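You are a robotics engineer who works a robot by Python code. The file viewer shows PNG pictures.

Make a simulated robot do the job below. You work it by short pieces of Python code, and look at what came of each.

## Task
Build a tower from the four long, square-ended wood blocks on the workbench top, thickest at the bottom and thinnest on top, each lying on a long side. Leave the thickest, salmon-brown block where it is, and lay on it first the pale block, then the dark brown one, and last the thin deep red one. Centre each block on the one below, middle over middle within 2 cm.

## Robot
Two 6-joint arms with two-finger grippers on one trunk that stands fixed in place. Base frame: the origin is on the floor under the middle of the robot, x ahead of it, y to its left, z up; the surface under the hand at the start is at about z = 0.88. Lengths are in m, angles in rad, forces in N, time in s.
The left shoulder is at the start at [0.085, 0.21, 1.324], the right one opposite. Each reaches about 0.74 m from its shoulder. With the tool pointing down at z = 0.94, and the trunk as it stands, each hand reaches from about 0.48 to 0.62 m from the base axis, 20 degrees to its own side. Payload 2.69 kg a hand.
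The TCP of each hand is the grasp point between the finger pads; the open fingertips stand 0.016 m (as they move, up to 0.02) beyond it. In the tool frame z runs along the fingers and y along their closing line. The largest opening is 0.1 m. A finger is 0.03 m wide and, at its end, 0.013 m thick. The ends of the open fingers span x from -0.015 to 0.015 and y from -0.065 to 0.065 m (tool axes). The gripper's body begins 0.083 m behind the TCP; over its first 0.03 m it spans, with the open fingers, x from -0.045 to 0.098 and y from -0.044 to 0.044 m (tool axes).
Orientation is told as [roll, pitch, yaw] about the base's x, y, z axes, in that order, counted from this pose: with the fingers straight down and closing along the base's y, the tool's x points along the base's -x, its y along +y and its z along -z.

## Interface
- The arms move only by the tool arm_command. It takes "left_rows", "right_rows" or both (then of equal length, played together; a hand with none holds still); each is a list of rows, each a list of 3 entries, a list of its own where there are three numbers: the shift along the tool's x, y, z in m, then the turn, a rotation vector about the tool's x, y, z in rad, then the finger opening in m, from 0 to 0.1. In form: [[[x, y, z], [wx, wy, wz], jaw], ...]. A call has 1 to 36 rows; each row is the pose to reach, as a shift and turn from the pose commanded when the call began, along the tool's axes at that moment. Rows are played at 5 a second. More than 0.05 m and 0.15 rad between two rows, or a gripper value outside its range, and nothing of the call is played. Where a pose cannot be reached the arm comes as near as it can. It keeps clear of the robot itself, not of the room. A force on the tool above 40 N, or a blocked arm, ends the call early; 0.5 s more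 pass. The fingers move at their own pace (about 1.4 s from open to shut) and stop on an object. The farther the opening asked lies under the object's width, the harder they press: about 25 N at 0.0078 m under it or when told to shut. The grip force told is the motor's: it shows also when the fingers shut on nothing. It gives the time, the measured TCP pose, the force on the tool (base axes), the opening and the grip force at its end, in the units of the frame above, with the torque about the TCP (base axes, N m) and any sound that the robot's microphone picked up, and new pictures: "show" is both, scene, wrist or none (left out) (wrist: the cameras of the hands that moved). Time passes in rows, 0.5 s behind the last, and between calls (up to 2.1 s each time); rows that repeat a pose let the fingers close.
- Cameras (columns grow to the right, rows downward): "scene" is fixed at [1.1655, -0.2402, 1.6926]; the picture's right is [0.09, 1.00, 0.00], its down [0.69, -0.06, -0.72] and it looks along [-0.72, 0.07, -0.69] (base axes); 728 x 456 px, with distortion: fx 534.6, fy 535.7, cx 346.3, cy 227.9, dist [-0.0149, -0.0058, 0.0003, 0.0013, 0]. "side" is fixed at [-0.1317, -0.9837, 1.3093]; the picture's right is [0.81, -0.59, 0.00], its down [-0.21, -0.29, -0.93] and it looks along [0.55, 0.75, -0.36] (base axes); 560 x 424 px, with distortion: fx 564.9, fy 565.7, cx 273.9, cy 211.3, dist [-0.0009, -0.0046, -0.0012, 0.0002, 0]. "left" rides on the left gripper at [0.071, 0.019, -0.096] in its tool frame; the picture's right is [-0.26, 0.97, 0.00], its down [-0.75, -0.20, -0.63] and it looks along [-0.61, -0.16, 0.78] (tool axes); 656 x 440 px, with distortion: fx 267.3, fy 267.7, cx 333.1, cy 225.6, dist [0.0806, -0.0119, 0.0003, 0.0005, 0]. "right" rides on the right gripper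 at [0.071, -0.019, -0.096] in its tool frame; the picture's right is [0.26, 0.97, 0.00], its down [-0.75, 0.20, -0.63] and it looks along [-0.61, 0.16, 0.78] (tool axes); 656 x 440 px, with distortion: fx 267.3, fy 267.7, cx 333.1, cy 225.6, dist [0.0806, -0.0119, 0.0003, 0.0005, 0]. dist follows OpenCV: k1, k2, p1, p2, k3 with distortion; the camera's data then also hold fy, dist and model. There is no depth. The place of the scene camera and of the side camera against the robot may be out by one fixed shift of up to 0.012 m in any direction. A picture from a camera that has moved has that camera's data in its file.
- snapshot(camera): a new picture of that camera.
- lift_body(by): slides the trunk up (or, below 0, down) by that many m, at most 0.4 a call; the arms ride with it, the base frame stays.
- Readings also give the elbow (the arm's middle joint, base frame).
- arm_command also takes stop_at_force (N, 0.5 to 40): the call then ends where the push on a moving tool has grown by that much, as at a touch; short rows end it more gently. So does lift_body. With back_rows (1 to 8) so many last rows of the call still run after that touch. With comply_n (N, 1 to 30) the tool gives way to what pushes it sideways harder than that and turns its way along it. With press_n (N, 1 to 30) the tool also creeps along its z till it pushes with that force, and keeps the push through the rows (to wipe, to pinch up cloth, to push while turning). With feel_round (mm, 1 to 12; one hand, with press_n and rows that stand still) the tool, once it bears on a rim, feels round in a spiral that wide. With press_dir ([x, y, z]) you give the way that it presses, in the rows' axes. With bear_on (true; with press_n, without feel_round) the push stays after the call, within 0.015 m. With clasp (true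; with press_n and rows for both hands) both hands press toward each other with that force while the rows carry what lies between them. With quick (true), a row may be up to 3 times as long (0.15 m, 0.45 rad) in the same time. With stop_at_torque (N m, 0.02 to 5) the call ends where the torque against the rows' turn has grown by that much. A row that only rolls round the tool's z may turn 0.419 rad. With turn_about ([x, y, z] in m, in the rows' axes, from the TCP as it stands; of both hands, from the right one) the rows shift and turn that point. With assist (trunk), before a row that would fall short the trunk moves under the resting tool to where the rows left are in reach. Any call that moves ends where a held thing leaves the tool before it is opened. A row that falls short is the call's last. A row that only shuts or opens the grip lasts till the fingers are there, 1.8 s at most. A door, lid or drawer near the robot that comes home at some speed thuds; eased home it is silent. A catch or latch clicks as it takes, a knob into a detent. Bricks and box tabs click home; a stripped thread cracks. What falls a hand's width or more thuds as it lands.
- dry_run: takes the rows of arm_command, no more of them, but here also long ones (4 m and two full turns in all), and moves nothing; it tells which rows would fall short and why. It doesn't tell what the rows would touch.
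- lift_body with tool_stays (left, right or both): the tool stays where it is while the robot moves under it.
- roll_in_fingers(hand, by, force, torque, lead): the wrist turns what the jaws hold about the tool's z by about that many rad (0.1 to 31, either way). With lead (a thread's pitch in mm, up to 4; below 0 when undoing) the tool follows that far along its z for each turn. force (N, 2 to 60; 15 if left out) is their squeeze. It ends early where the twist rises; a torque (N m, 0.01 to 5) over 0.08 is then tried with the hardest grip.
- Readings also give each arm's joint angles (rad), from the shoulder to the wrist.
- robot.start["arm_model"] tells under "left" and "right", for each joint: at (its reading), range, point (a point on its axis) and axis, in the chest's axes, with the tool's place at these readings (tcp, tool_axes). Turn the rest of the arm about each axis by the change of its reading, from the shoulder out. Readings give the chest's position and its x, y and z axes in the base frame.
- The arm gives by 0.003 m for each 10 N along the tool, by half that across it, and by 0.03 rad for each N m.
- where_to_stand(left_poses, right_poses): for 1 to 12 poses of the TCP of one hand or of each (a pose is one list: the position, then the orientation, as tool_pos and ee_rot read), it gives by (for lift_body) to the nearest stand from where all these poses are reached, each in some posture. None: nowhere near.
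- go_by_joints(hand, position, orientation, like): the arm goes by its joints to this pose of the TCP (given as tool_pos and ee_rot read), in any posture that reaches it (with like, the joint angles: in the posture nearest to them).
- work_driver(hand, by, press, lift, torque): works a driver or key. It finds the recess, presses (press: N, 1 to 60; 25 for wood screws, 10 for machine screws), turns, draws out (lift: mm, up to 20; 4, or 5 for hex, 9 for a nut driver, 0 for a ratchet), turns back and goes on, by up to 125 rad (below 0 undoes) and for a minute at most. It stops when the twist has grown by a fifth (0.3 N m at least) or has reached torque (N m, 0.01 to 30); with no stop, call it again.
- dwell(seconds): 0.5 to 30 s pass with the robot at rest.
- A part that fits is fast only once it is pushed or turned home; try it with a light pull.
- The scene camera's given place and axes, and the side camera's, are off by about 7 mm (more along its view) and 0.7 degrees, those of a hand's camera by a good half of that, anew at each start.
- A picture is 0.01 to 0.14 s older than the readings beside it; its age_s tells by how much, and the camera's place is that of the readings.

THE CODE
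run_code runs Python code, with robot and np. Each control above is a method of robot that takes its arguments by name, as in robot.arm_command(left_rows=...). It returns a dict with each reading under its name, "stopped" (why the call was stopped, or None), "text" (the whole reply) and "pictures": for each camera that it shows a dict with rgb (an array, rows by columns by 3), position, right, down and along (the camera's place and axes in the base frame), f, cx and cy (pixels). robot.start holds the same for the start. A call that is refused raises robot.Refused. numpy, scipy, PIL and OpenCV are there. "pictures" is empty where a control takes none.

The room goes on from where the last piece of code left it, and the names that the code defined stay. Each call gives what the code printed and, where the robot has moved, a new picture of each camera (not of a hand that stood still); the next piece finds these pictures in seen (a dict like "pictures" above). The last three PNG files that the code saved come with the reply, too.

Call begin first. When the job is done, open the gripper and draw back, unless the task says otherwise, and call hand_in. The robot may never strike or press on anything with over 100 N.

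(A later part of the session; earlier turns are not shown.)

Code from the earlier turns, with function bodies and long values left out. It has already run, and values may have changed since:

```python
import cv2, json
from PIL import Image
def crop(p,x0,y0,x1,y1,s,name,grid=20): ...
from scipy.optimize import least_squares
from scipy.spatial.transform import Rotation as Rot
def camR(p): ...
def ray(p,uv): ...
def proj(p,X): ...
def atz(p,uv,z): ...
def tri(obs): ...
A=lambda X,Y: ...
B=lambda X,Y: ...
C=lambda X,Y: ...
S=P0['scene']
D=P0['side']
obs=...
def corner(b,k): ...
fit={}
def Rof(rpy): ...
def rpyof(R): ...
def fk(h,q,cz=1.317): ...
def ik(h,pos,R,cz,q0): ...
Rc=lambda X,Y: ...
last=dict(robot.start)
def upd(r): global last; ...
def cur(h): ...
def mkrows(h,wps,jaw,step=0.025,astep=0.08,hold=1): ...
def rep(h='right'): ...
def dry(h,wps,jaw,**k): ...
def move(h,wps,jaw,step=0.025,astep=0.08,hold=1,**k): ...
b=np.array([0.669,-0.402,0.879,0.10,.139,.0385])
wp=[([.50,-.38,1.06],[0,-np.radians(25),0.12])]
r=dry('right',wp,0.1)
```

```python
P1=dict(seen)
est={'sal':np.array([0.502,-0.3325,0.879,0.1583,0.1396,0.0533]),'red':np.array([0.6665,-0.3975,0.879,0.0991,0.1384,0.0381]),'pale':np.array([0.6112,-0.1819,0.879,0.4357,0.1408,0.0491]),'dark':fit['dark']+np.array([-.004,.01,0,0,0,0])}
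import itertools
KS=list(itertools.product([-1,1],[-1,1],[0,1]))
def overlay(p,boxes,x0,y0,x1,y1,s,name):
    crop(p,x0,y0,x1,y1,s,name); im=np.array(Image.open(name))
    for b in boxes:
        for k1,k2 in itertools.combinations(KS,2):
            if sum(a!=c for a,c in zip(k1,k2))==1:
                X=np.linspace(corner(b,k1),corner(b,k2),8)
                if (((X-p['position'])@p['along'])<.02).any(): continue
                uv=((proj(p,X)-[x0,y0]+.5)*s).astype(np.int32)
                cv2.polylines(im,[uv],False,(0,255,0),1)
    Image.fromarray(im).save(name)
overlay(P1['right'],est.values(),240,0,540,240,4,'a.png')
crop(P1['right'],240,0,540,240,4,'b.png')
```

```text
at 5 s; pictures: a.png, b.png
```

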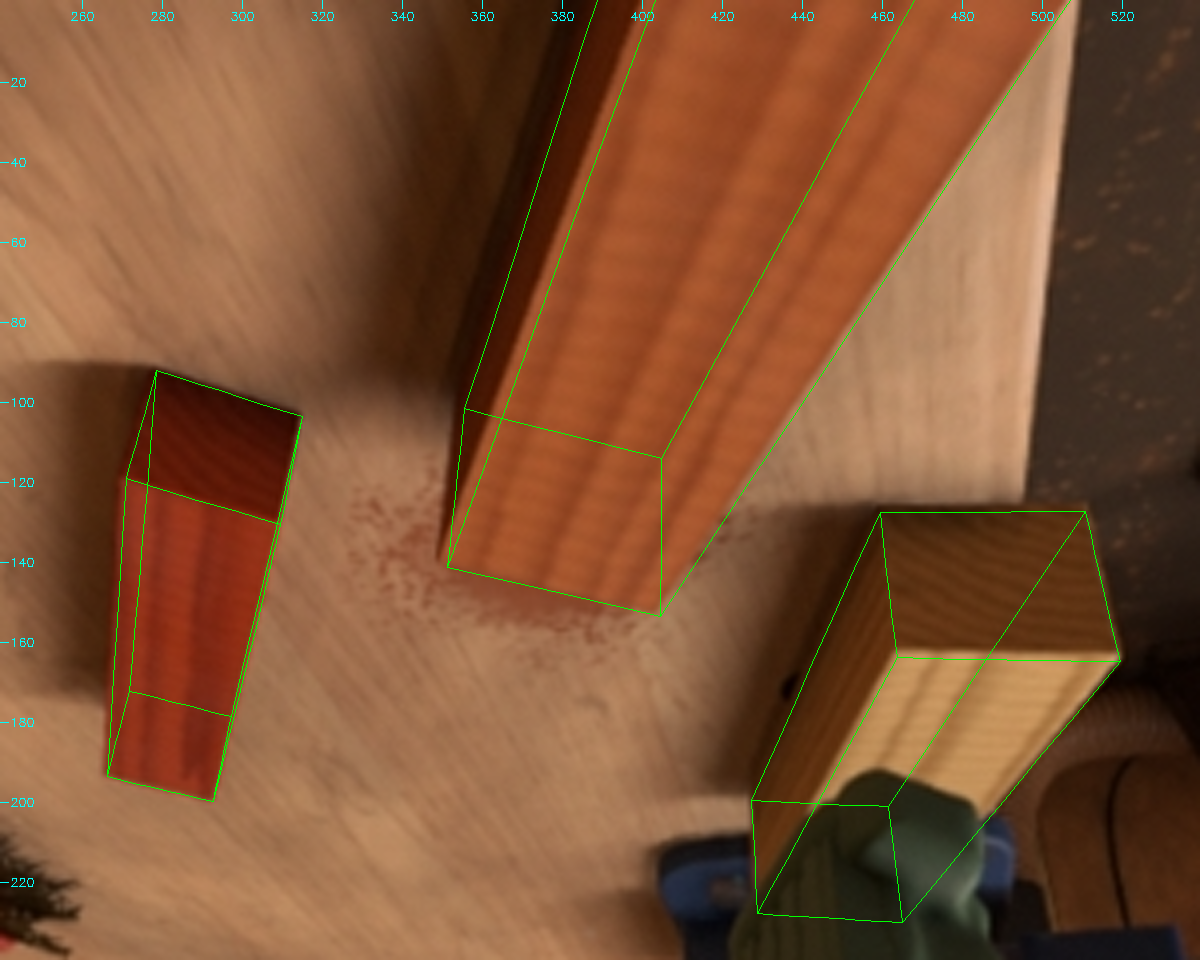

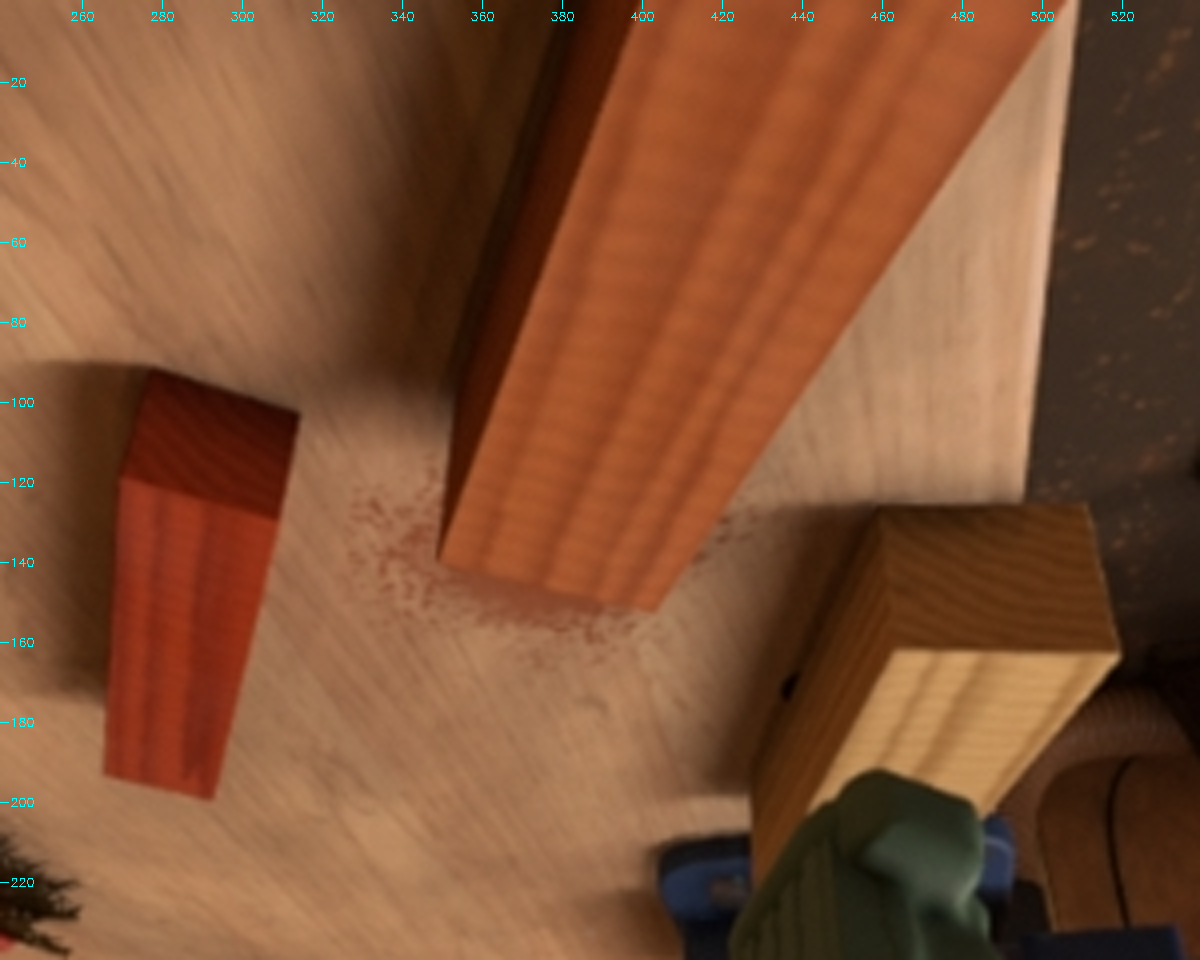

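```python
T30=-np.radians(30)
for cz,pos in [(1.317,[.61,-.404,1.01]),(1.18,[.61,-.404,1.01]),(1.18,[.655,-.399,.96]),(1.18,[.655,-.399,.902]),(1.18,[.50,-.51,.97]),(1.18,[.50,-.51,.902]),(1.25,[.50,-.51,.902]),(1.317,[.50,-.51,.902]),(1.36,[.50,-.51,.902])]:
    q,e=ik('right',np.array(pos),Rof([0,T30,.1]),cz,[.9,.5,0,1.2,.5,-1.5,.3]); pts=fk('right',q,cz)[2]
    print(cz,pos,round(e,4),q.round(2),pts[3].round(3),pts[5].round(3))
wp=[([.61,-.404,1.01],[0,T30,0.10])]
r=dry('right',wp,0.08)
if 'every row' in r['text']:
    move('right',wp,0.08,hold=2)
    r=upd(robot.lift_body(by=-0.137,tool_stays='right')); rep(); print(r['text'])
```

```text
1.317 [0.61, -0.404, 1.01] 0.0 [ 0.67  0.55  0.    1.15  0.58 -1.33 -0.12] [ 0.276 -0.339  1.149] [ 0.508 -0.414  1.188]
1.18 [0.61, -0.404, 1.01] 0.0 [ 0.83  0.7   0.    1.36  0.69 -1.67  0.01] [ 0.298 -0.364  1.067] [ 0.508 -0.414  1.188]
1.18 [0.655, -0.399, 0.96] 0.0 [ 0.96  0.58  0.    0.93  0.57 -1.42 -0.16] [ 0.328 -0.325  1.081] [ 0.553 -0.409  1.138]
1.18 [0.655, -0.399, 0.902] 0.0 [ 0.92  0.53  0.    0.79  0.55 -1.25 -0.22] [ 0.325 -0.315  1.065] [ 0.553 -0.409  1.08 ]
1.18 [0.5, -0.51, 0.97] 0.0 [ 0.33  1.15  0.    1.61  1.16 -1.37  0.03] [ 0.163 -0.469  1.082] [ 0.398 -0.52   1.148]
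1.18 [0.5, -0.51, 0.902] 0.0 [ 0.28  1.    0.    1.52  1.03 -1.29 -0.06] [ 0.162 -0.449  1.04 ] [ 0.398 -0.52   1.08 ]
1.25 [0.5, -0.51, 0.902] 0.0 [ 0.28  0.85  0.    1.34  0.93 -1.17 -0.2 ] [ 0.169 -0.423  1.077] [ 0.398 -0.52   1.08 ]
1.317 [0.5, -0.51, 0.902] 0.0 [ 0.33  0.73  0.    1.07  0.89 -1.02 -0.39] [ 0.187 -0.396  1.125] [ 0.398 -0.52   1.08 ]
1.36 [0.5, -0.51, 0.902] 0.0 [ 0.43  0.66  0.    0.78  0.93 -0.89 -0.58] [ 0.214 -0.378  1.169] [ 0.398 -0.52   1.08 ]
every row is in reach
stopped None | pos [ 0.6124 -0.4013  1.0131] rot [  0.4 -29.9   5.6] F [0.6, -0.3, -0.1] T [0.0, -0.04, 0.02] w 0.0801 0.1 q [0.67, 0.548, 0.0, 1.161, 0.574, -1.34, -0.11] elb [0.2764, -0.3373, 1.1506] cz 1.3173
stopped None | pos [ 0.6123 -0.4007  1.0138] rot [  0.3 -29.9   5.5] F [0.5, -0.1, -0.4] T [0.01, 0.01, 0.03] w 0.0801 0.1 q [0.836, 0.691, 0.0, 1.356, 0.688, -1.677, 0.021] elb [0.2995, -0.3631, 1.0722] cz 1.1826
t: 9.0
left_tool_pos: [0.5405, 0.3022, 0.9633]
left_ee_rot: [0.001, -0.602, 0.153]
left_contact_force: [0.6, 0.0, -0.9]
left_ft_torque: [0.02, 0.02, 0.02]
left_grip_width: 0.1001
left_grip_force: 0.1
left_joint angles: [0.539, 0.291, 0.0, 1.936, 0.159, -1.871, 0.34]
left_elbow: [0.2515, 0.2782, 0.9642]
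right_tool_pos: [0.6123, -0.4007, 1.0138]
right_ee_rot: [0.005, -0.522, 0.096]
right_contact_force: [0.5, -0.1, -0.4]
right_ft_torque: [0.01, 0.01, 0.03]
right_grip_width: 0.0801
right_grip_force: 0.1
right_joint angles: [0.836, 0.691, 0.0, 1.356, 0.688, -1.677, 0.021]
right_elbow: [0.2995, -0.3631, 1.0722]
trunk travel left (down, up): [-0.738, 0.202]
chest position: [0.0007, -0.0002, 1.1826]
chest axes: [[1.0, 0.0, -0.0004], [0.0, 1.0, 0.0], [0.0004, 0.0, 1.0]]
at 9 s; pictures: scene, right, left, side
```

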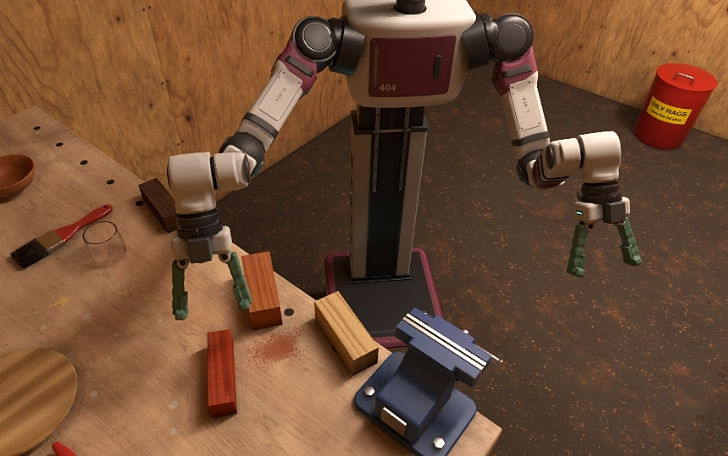

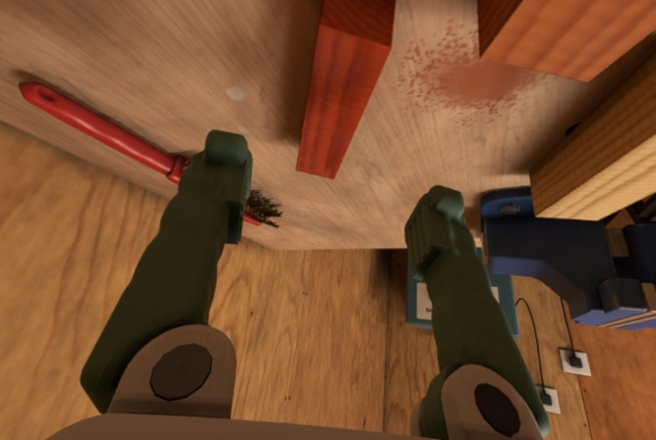

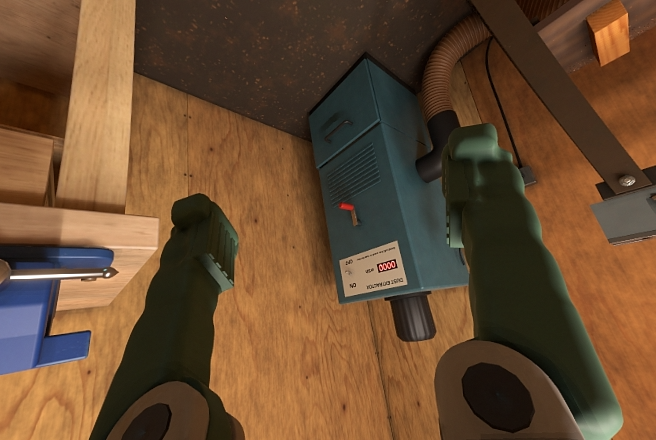

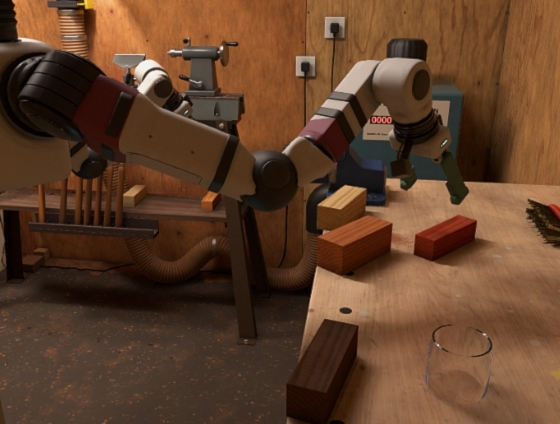

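```python
def along(b,d,z): return [b[0]+d*np.cos(b[3]),b[1]+d*np.sin(b[3]),z]
b=est['red']
wp=[(along(b,-.025,.95),[0,T30,b[3]])]
r=dry('right',wp+[(along(b,-.010,.902),[0,T30,b[3]])],0.07)
if 'every row' in r['text']:
    r=move('right',wp,0.07,step=.015,hold=3,show='both')
    overlay(r['pictures']['right'],est.values(),150,0,560,300,2.5,'a.png')
    crop(r['pictures']['side'],300,100,520,290,4,'b.png')
```

```text
every row is in reach
stopped None | pos [ 0.6401 -0.4003  0.9494] rot [ -0.4 -30.4   5.8] F [0.1, 0.1, 0.7] T [-0.03, 0.02, 0.0] w 0.07 0.0 q [0.859, 0.585, 0.0, 1.077, 0.579, -1.447, -0.112] elb [0.3084, -0.3359, 1.0591] cz 1.1827
Traceback (most recent call last):
  File "code9", line 9, in <module>
    crop(r['pictures']['side'],300,100,520,290,4,'b.png')
         ~~~~~~~~~~~~~^^^^^^^^
KeyError: 'side'
at 11 s; pictures: scene, right, side, a.png
```

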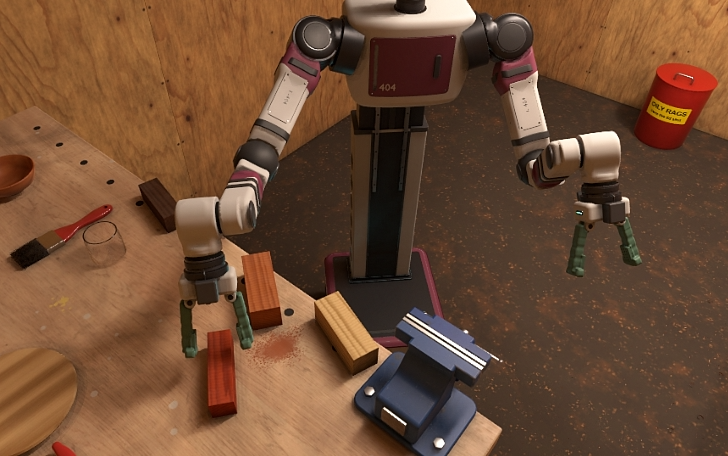

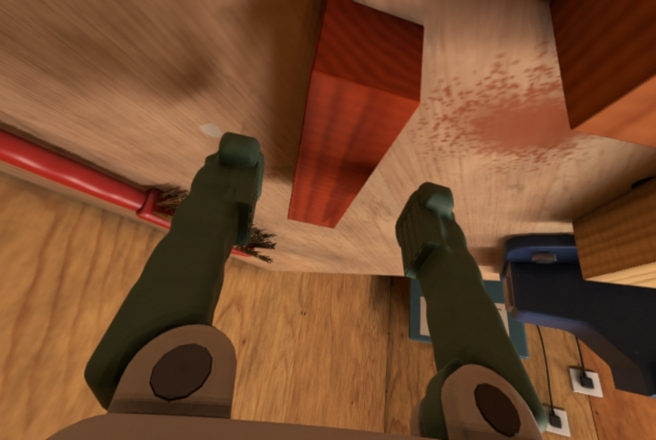

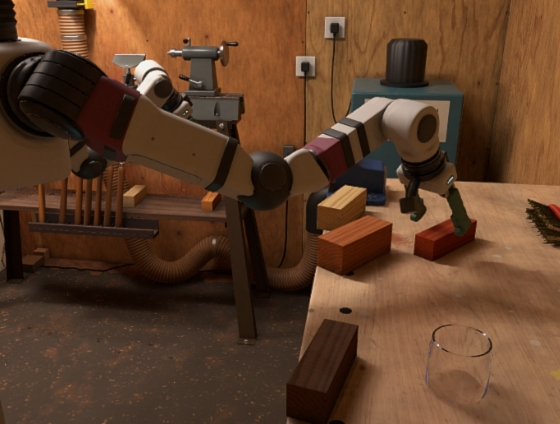

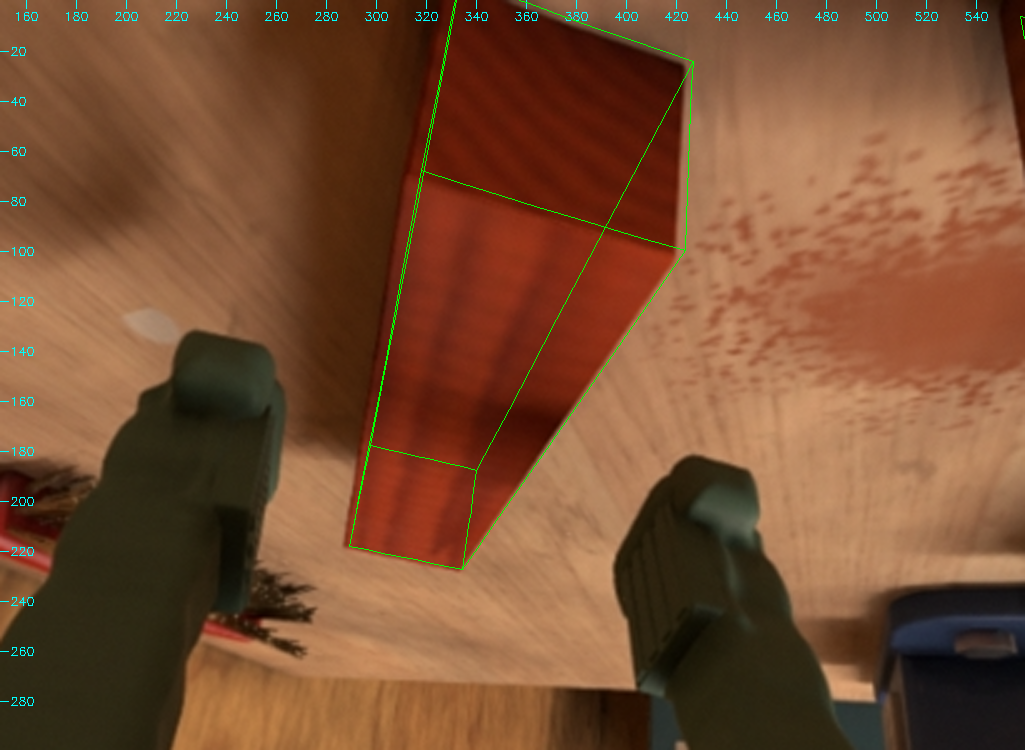

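```python
est['red'][1]-=.001
b=est['red']
r=move('right',[(along(b,-.008,.907),[0,T30,b[3]])],0.07,step=.01,hold=2,stop_at_force=6)
crop(robot.snapshot(camera='side')['pictures']['side'],300,100,520,290,4,'b.png')
```

```text
stopped None | pos [ 0.6572 -0.399   0.9075] rot [ -0.2 -29.8   5.7] F [-0.3, 0.3, 0.5] T [0.0, 0.01, 0.01] w 0.07 0.1 q [0.946, 0.525, 0.0, 0.756, 0.543, -1.246, -0.223] elb [0.3286, -0.3143, 1.0745] cz 1.1827
at 13 s; pictures: scene, right, side, b.png
```

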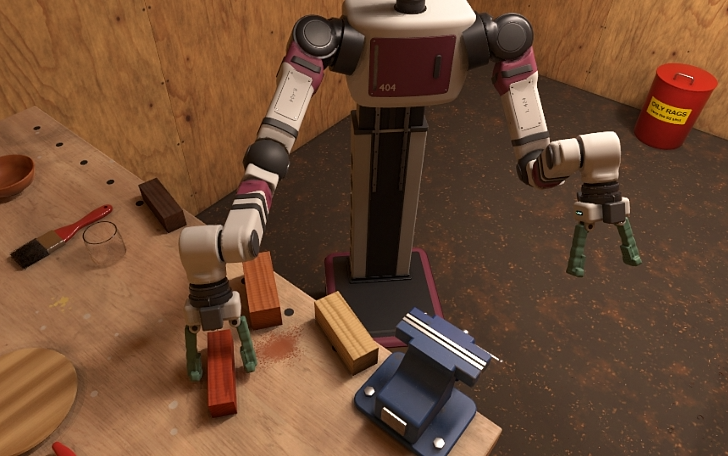

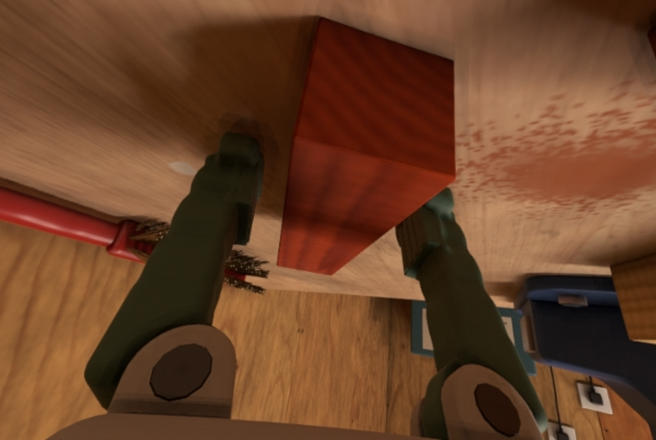

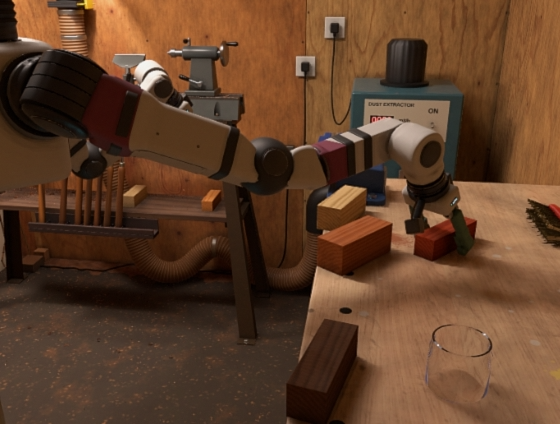

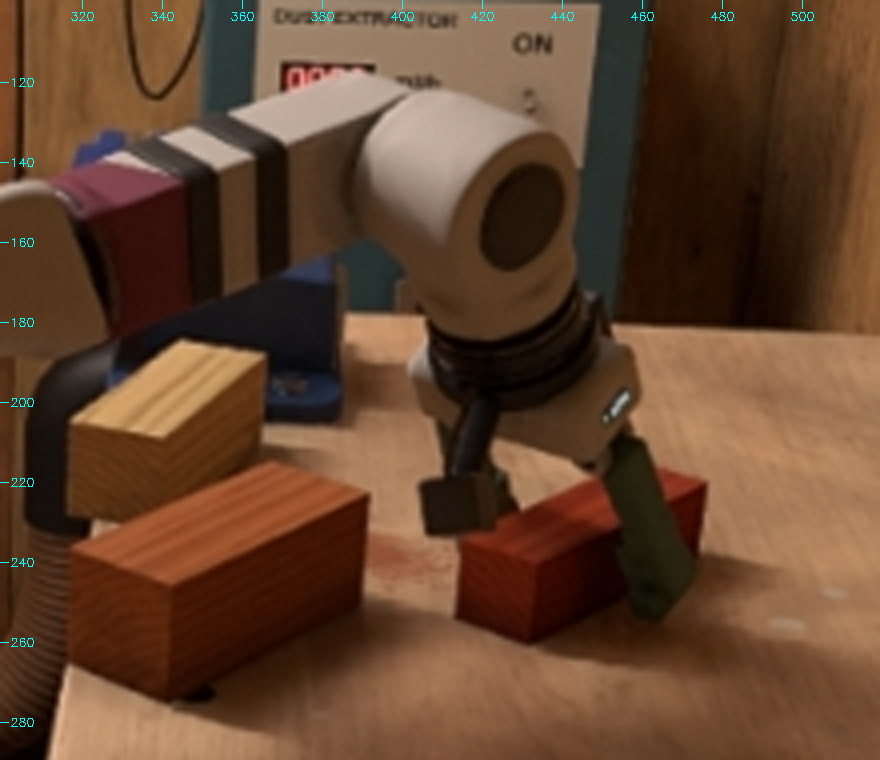

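```python
def grip(h,w,n=2):
    r=upd(robot.arm_command(**{h+'_rows':[[[0,0,0],[0,0,0],w]]*n})); rep(h); return r
grip('right',0.0,3)
Gred=cur('right')
p,R=cur('right')
r=move('right',[(p+[-.005,-.005,.05],[0,T30,b[3]])],0.0,step=.01,hold=3)
```

```text
stopped None | pos [ 0.6575 -0.3993  0.9075] rot [  0.3 -29.7   5.7] F [-1.0, -0.1, 0.2] T [0.02, 0.0, 0.01] w 0.0398 24.5 q [0.953, 0.527, 0.0, 0.74, 0.552, -1.241, -0.23] elb [0.3323, -0.3112, 1.0738] cz 1.1827
stopped None | pos [ 0.6556 -0.4042  0.9556] rot [  0.3 -29.7   5.7] F [0.1, -0.1, -2.1] T [-0.02, 0.02, 0.02] w 0.0398 23.7 q [0.962, 0.581, 0.0, 0.899, 0.576, -1.401, -0.171] elb [0.3261, -0.327, 1.0853] cz 1.1827
at 17 s; pictures: scene, right, side
```

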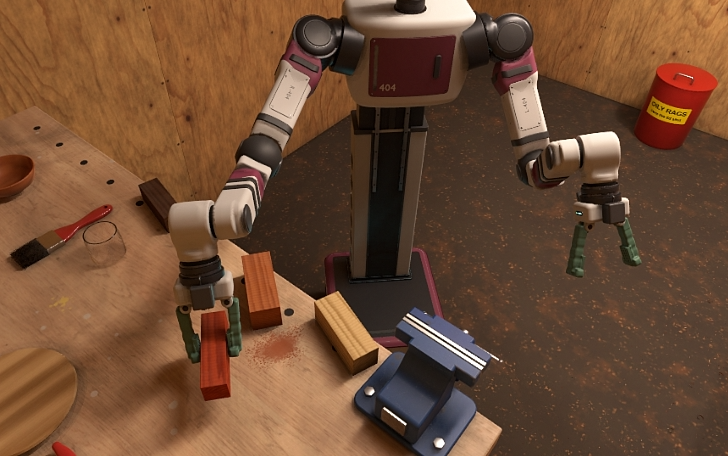

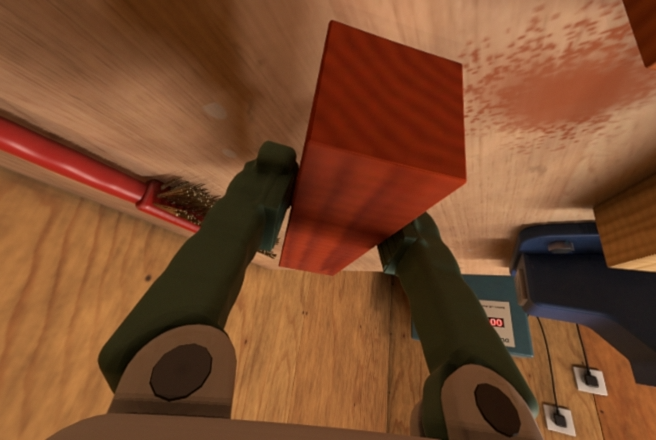

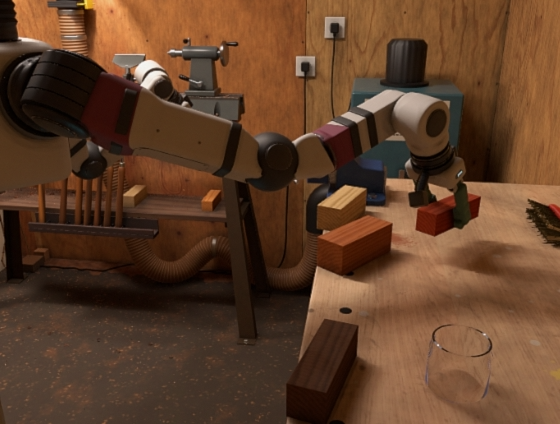

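```python
move('right',[([.57,-.48,.965],[0,T30,.1])],0.0,step=.02,hold=1)
r=upd(robot.lift_body(by=0.10,tool_stays='right')); rep()
move('right',[([.50,-.50,.96],[0,T30,.1]),([.50,-.50,.925],[0,T30,.1])],0.0,step=.02,hold=2)
```

```text
stopped stopped in row 7 (right hand): the held thing left the tool; the commanded pose is now the measured one | pos [ 0.5798 -0.4683  0.9656] rot [ -0.5 -30.3   5.8] F [0.1, 1.1, 1.3] T [-0.03, 0.05, 0.01] w 0.0108 0.4 q [0.654, 0.834, 0.0, 1.325, 0.834, -1.503, -0.084] elb [0.2543, -0.4027, 1.0552] cz 1.1821
stopped None | pos [ 0.5773 -0.47    0.9645] rot [ -0.4 -30.3   6. ] F [0.2, 0.7, -0.1] T [0.01, 0.03, 0.0] w 0.0001 22.8 q [0.583, 0.702, 0.0, 1.127, 0.747, -1.264, -0.22] elb [0.2501, -0.3814, 1.1216] cz 1.2803
stopped None | pos [ 0.5006 -0.5009  0.9252] rot [  0.  -29.9   5.6] F [-0.9, 0.5, -0.4] T [0.02, 0.01, 0.01] w 0.0001 22.8 q [0.272, 0.82, 0.0, 1.36, 0.894, -1.171, -0.185] elb [0.1684, -0.4184, 1.0972] cz 1.2802
at 23 s; pictures: scene, right, left, side
```

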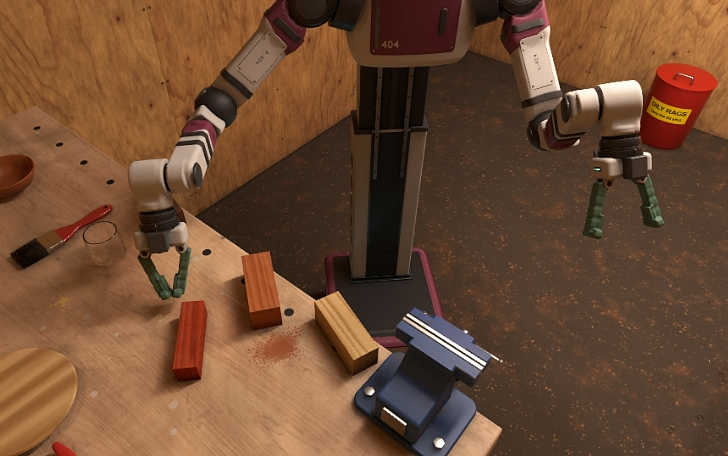

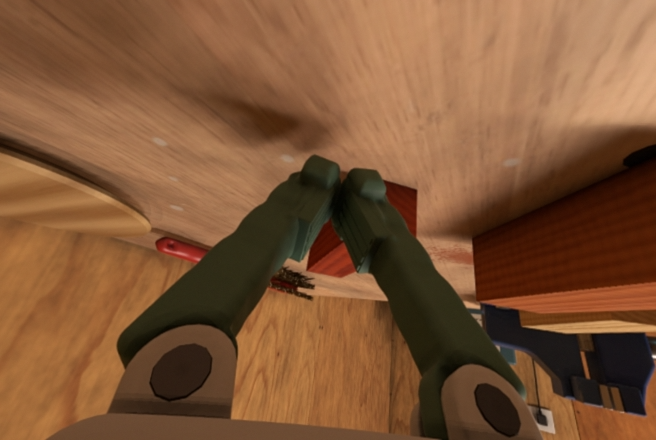

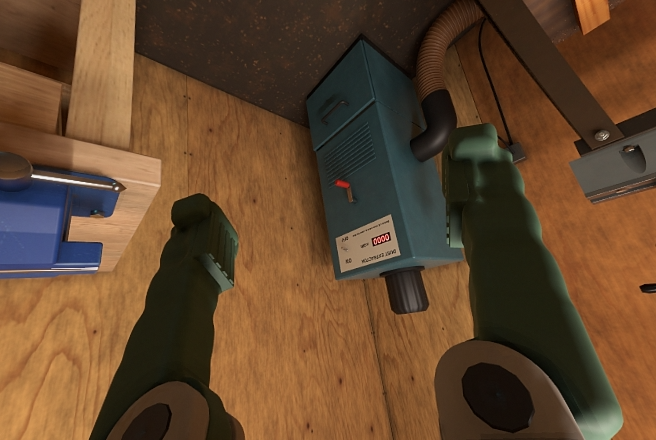

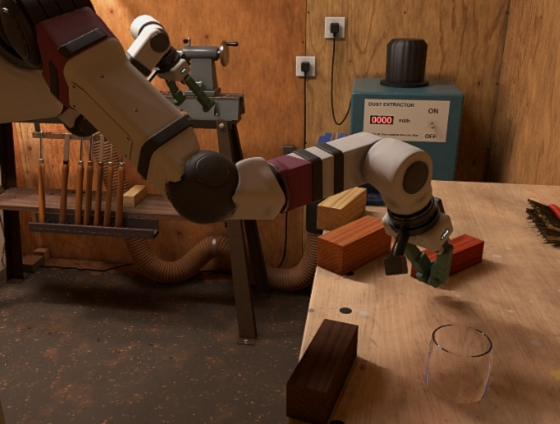

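```python
P2=dict(seen)
_move=move
def move(h,wps,jaw,ok=False,**k):
    r=_move(h,wps,jaw,**k)
    if r['stopped'] and not ok: raise RuntimeError('stopped: '+str(r['stopped']))
    return r
import os
print(sorted(os.listdir('.')))
crop(P2['right'],220,120,460,330,4,'a.png')
crop(P1['right'],140,100,520,330,3,'b.png')
crop(P2['scene'],110,190,300,400,5,'c.png')
```

```text
['.link', '.mark', '.new', '.shown', 'a.png', 'b.png', 'c.png', 'now.json', 'pics', 'printed.txt']
at 23 s; pictures: a.png, b.png, c.png
```

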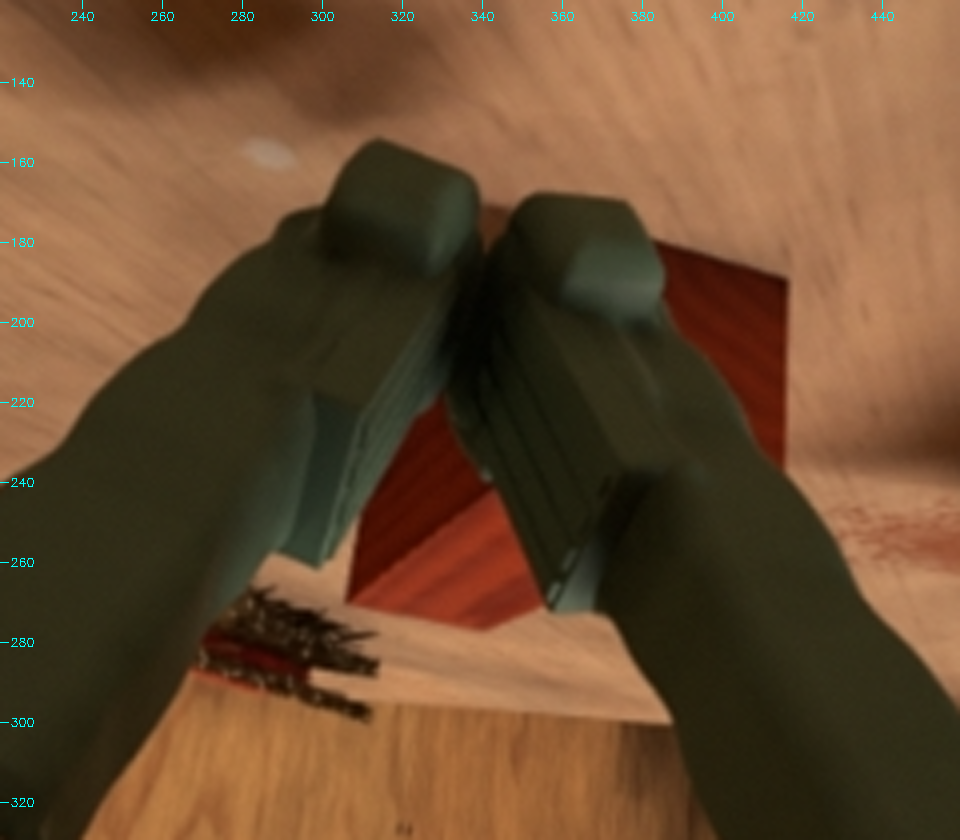

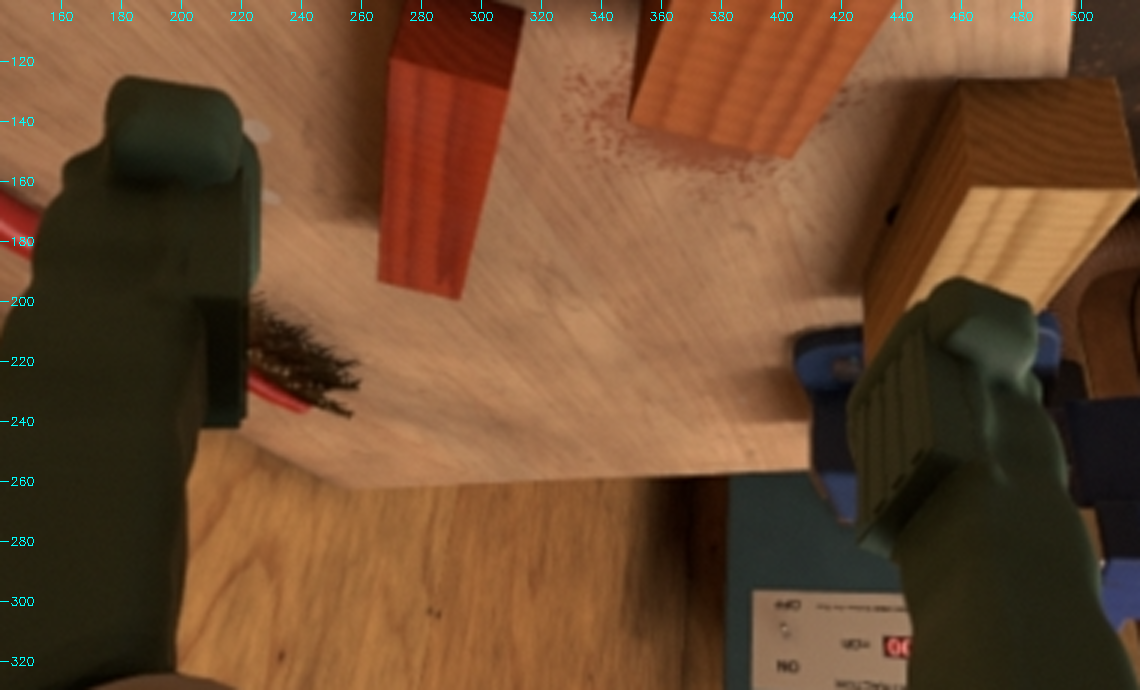

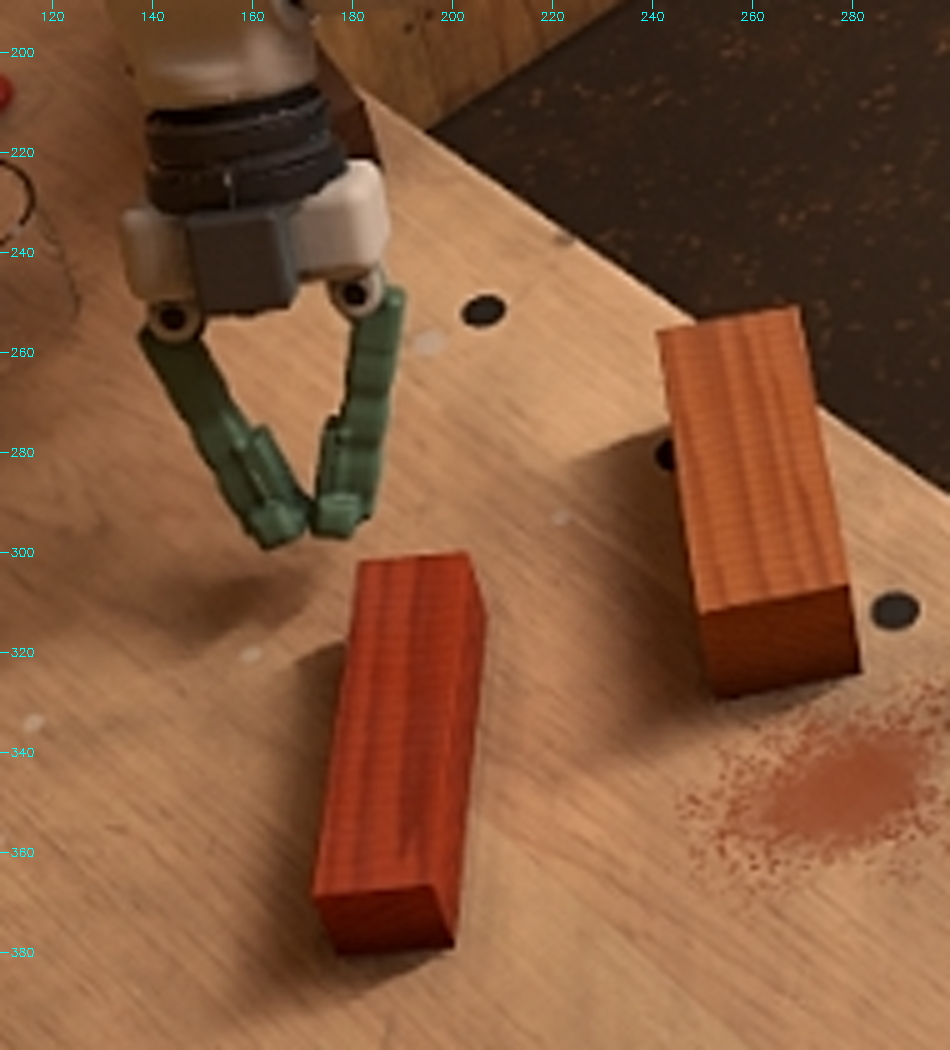

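```python
def toolcam(p,pos,R):
    q=dict(p); q['position']=R.T@(p['position']-pos)
    for k in ['right','down','along']: q[k]=R.T@p[k]
    return q
TC=toolcam(P2['right'],*cur('right')); print(TC['position'],TC['along'])
def atx(uv,x):
    d=ray(TC,uv); return TC['position']+d*(x-TC['position'][0])/d[0]
a=lambda X,Y:(220+X/4-.5,120+Y/4-.5); bb=lambda X,Y:(140+X/3-.5,100+Y/3-.5)
for x in [.011,.013,.015]:
  print('x',x)
  for nm,f,t,k,fb in [('shut L',a,(450,280),(357,410),(320,566)),('shut R',a,(555,315),(620,475),(548,608)),('open L',bb,(245,165),(248,298),(245,425)),('open R',bb,(922,330),(935,462),(858,540))]:
    T=atx(f(*t),x);K=atx(f(*k),x);F=atx(f(*fb),-x)
    print(nm,T,K,F,np.degrees(np.arctan2(T[1]-K[1],T[2]-K[2])).round(1))
c=lambda X,Y:(110+X/5-.5,190+Y/5-.5)
o=[((-1,-1,1),c(359,561)),((-1,1,1),c(468,552)),((1,1,1),c(432,883)),((1,-1,1),c(314,891)),((1,-1,0),c(336,955)),((1,1,0),c(455,946)),((-1,1,0),c(487,612))]
def fitbox(p,o,b0,fix=(2,4,5)):
    free=[i for i in range(6) if i not in fix]
    def full(x):
        b=np.array(b0,float); b[free]=x; return b
    r=least_squares(lambda x:np.concatenate([proj(p,corner(full(x),k))[0]-uv for k,uv in o]),np.array(b0)[free])
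    return full(r.x),np.sqrt(np.mean(r.fun**2))
print(fitbox(S,o,est['red']))
print(fitbox(S,[(k,uv) for p,k,uv in obs['red'] if p is S],est['red']),est['red'])
print(sorted(os.listdir('pics')))
```

```text
[ 0.0703 -0.0183 -0.0957] [-0.608   0.1626  0.7771]
x 0.011
shut L [ 0.011  -0.0028  0.005 ] [ 0.011  -0.0114 -0.0207] [-0.011  -0.0108 -0.0193] 18.4
shut R [0.011  0.009  0.0027] [ 0.011   0.0133 -0.0223] [-0.011   0.0138 -0.0194] -9.8
open L [ 0.011  -0.0512  0.0123] [ 0.011  -0.0417 -0.0177] [-0.011  -0.0425 -0.0161] -17.4
open R [0.011  0.0542 0.0103] [ 0.011   0.0442 -0.022 ] [-0.011   0.0464 -0.0166] 17.2
x 0.013
shut L [ 0.013  -0.0034  0.0016] [ 0.013  -0.0116 -0.0232] [-0.013  -0.0106 -0.0174] 18.4
shut R [ 0.013   0.0081 -0.0006] [ 0.013   0.0123 -0.0247] [-0.013   0.0145 -0.0176] -9.8
open L [ 0.013  -0.05    0.0086] [ 0.013  -0.0409 -0.0204] [-0.013  -0.0431 -0.0141] -17.4
open R [0.013  0.0517 0.0067] [ 0.013   0.0421 -0.0245] [-0.013   0.048  -0.0146] 17.2
x 0.015
shut L [ 0.015  -0.0039 -0.0018] [ 0.015  -0.0118 -0.0257] [-0.015  -0.0104 -0.0156] 18.4
shut R [ 0.015   0.0072 -0.0039] [ 0.015   0.0112 -0.0272] [-0.015   0.0153 -0.0157] -9.8
open L [ 0.015  -0.0489  0.005 ] [ 0.015  -0.0402 -0.023 ] [-0.015  -0.0437 -0.0121] -17.4
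open R [0.015  0.0493 0.0031] [ 0.015  0.04  -0.027] [-0.015   0.0495 -0.0127] 17.2
(array([ 0.5997, -0.4637,  0.879 ,  0.0114,  0.1384,  0.0381]), np.float64(0.411103148334569))
(array([ 0.6701, -0.4051,  0.879 ,  0.102 ,  0.1384,  0.0381]), np.float64(0.3335583542571834)) [ 0.6665 -0.3985  0.879   0.0991  0.1384  0.0381]
['000_left.json', '000_left.png', '000_right.json', '000_right.png', '000_scene.json', '000_scene.png', '000_side.json', '000_side.png', '001_left.json', '001_left.png', '001_right.json', '001_right.png', '001_scene.json', '001_scene.png', '001_side.json', '001_side.png', '003_left.json', '003_left.png', '003_right.json', '003_right.png', '003_scene.json', '003_scene.png', '003_side.json', '003_side.png', '005_left.json', '005_left.png', '005_right.json', '005_right.png', '005_scene.json', '005_scene.png', '005_side.json', '005_side.png', '009_left.json', '009_left.png', '009_right.json', '009_right.png', '009_scene.json', '009_scene.png', '009_side.json', '009_side.png', '013_left.json', '013_left.png', '013_right.json', '013_right.png', '013_scene.json', '013_scene.png', '013_side.json', '013_side.png', '015_right.json', '015_right.png', '015_scene.json', '015_scene.png', '016_left.json', '016_left.png', '016_right.json', '016_right.png', '016_scene.json', '016_scene.png', '016_side.json', '016_side.png', '018_side.json', '018_side.png', '019_left.json', '019_left.png', '019_right.json', '019_right.png', '019_scene.json', '019_scene.png', '019_side.json', '019_side.png', '022_left.json', '022_left.png', '022_right.json', '022_right.png', '022_scene.json', '022_scene.png', '022_side.json', '022_side.png', '026_left.json', '026_left.png', '026_right.json', '026_right.png', '026_scene.json', '026_scene.png', '026_side.json', '026_side.png']
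at 23 s; pictures: none, as the robot has not moved
```

```python
for i,(f,box,s) in enumerate([('022_right',(220,0,500,300),3.5),('022_scene',(160,270,280,410),7),('022_side',(390,150,500,270),8)]):
    crop({'rgb':np.array(Image.open('pics/'+f+'.png').convert('RGB'))},*box,s,'abc'[i]+'.png')
```

```text
at 23 s; pictures: a.png, b.png, c.png
```

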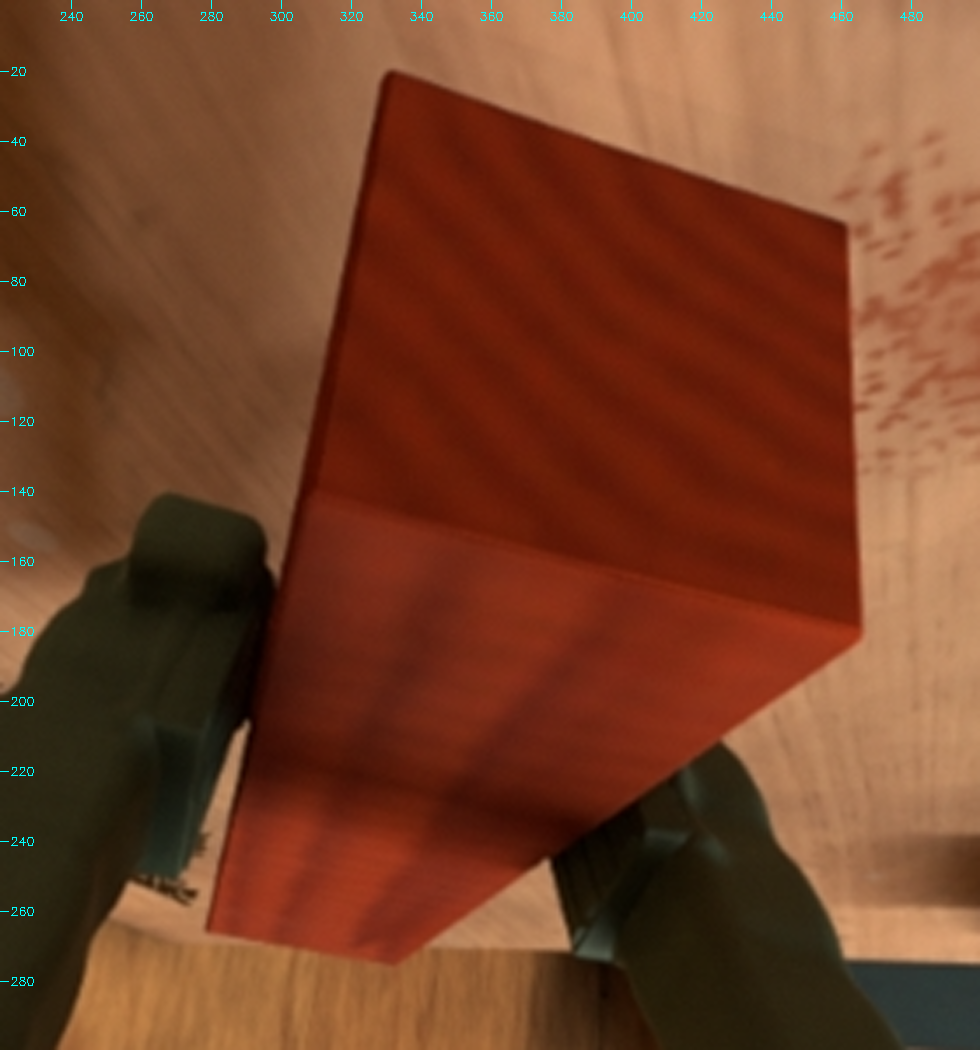

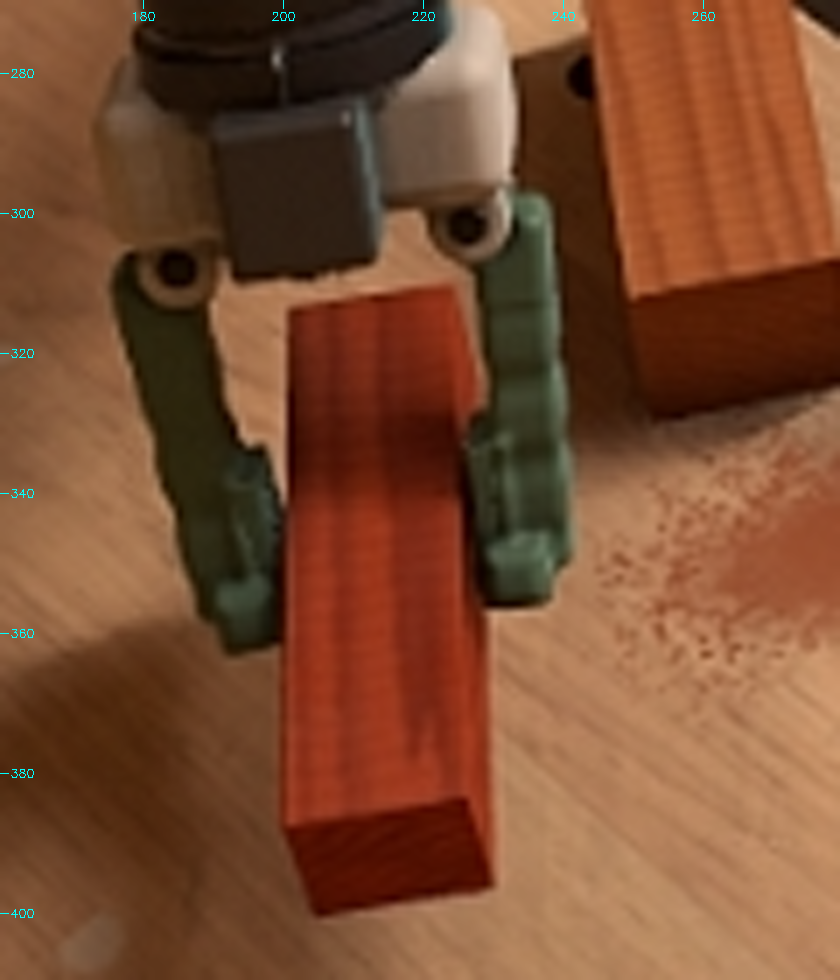

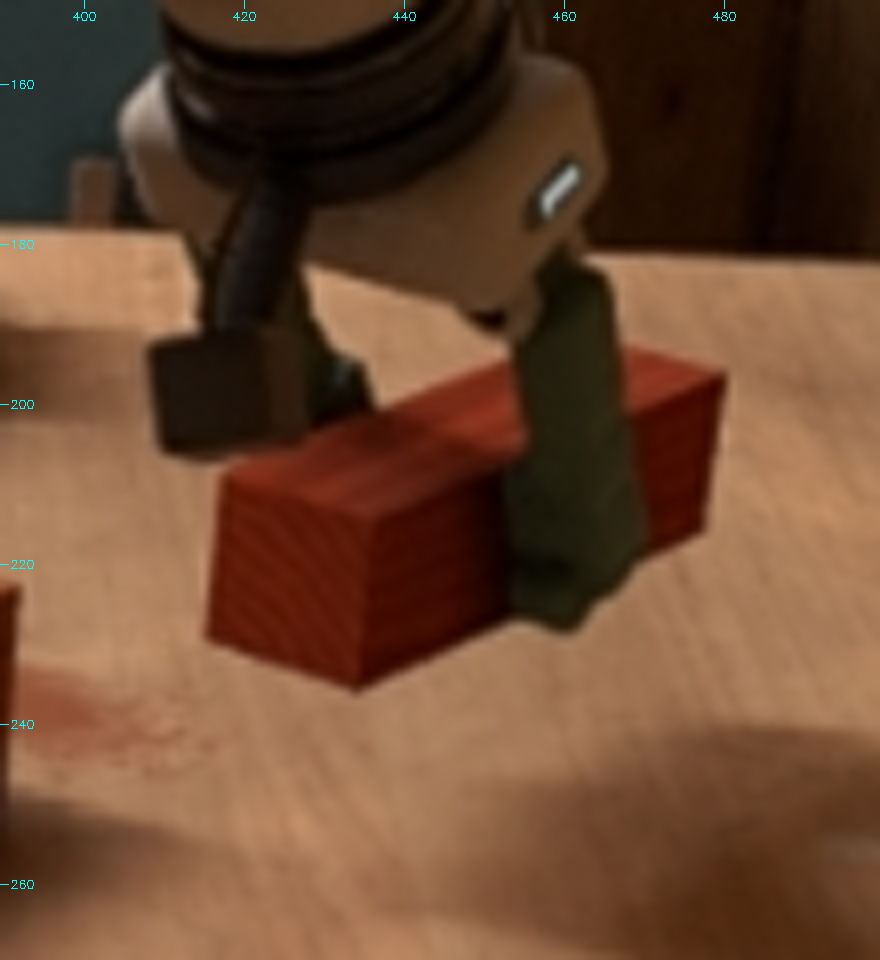

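```python
est['red']=np.array([0.596,-0.457,0.879,0.011,0.139,0.0395]); b=est['red']
T25=-np.radians(25)
move('right',[([.50,-.50,.975],[0,T30,.1]),(along(b,-.03,.975),[0,T25,b[3]])],0.07,step=.02,hold=1)
r=upd(robot.lift_body(by=-0.06,tool_stays='right')); rep()
r=move('right',[(along(b,-.02,.95),[0,T25,b[3]])],0.07,step=.015,hold=3,show='wrist')
overlay(r['pictures']['right'],est.values(),150,0,560,300,2.5,'a.png')
dry('right',[(along(b,0,.905),[0,T25,b[3]])],.07);
```

```text
stopped None | pos [ 0.5658 -0.4574  0.9762] rot [ -0.2 -25.1   0.5] F [-1.1, 1.0, 0.0] T [0.04, -0.02, 0.01] w 0.0706 0.0 q [0.585, 0.677, 0.0, 1.23, 0.654, -1.424, -0.049] elb [0.249, -0.376, 1.1157] cz 1.2802
stopped None | pos [ 0.5669 -0.4563  0.9769] rot [ -0.3 -25.2   0.5] F [-0.2, -0.3, -0.1] T [-0.02, 0.04, -0.02] w 0.0706 0.1 q [0.63, 0.756, 0.0, 1.347, 0.717, -1.571, 0.021] elb [0.2577, -0.3861, 1.0799] cz 1.2228
stopped None | pos [ 0.5757 -0.4573  0.9477] rot [  0.1 -24.9   1. ] F [0.3, -0.9, -0.1] T [0.04, -0.02, -0.02] w 0.0706 0.0 q [0.646, 0.707, 0.0, 1.227, 0.681, -1.487, -0.051] elb [0.2605, -0.3763, 1.0736] cz 1.2228
every row is in reach
at 28 s; pictures: scene, right, left, side, a.png
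```

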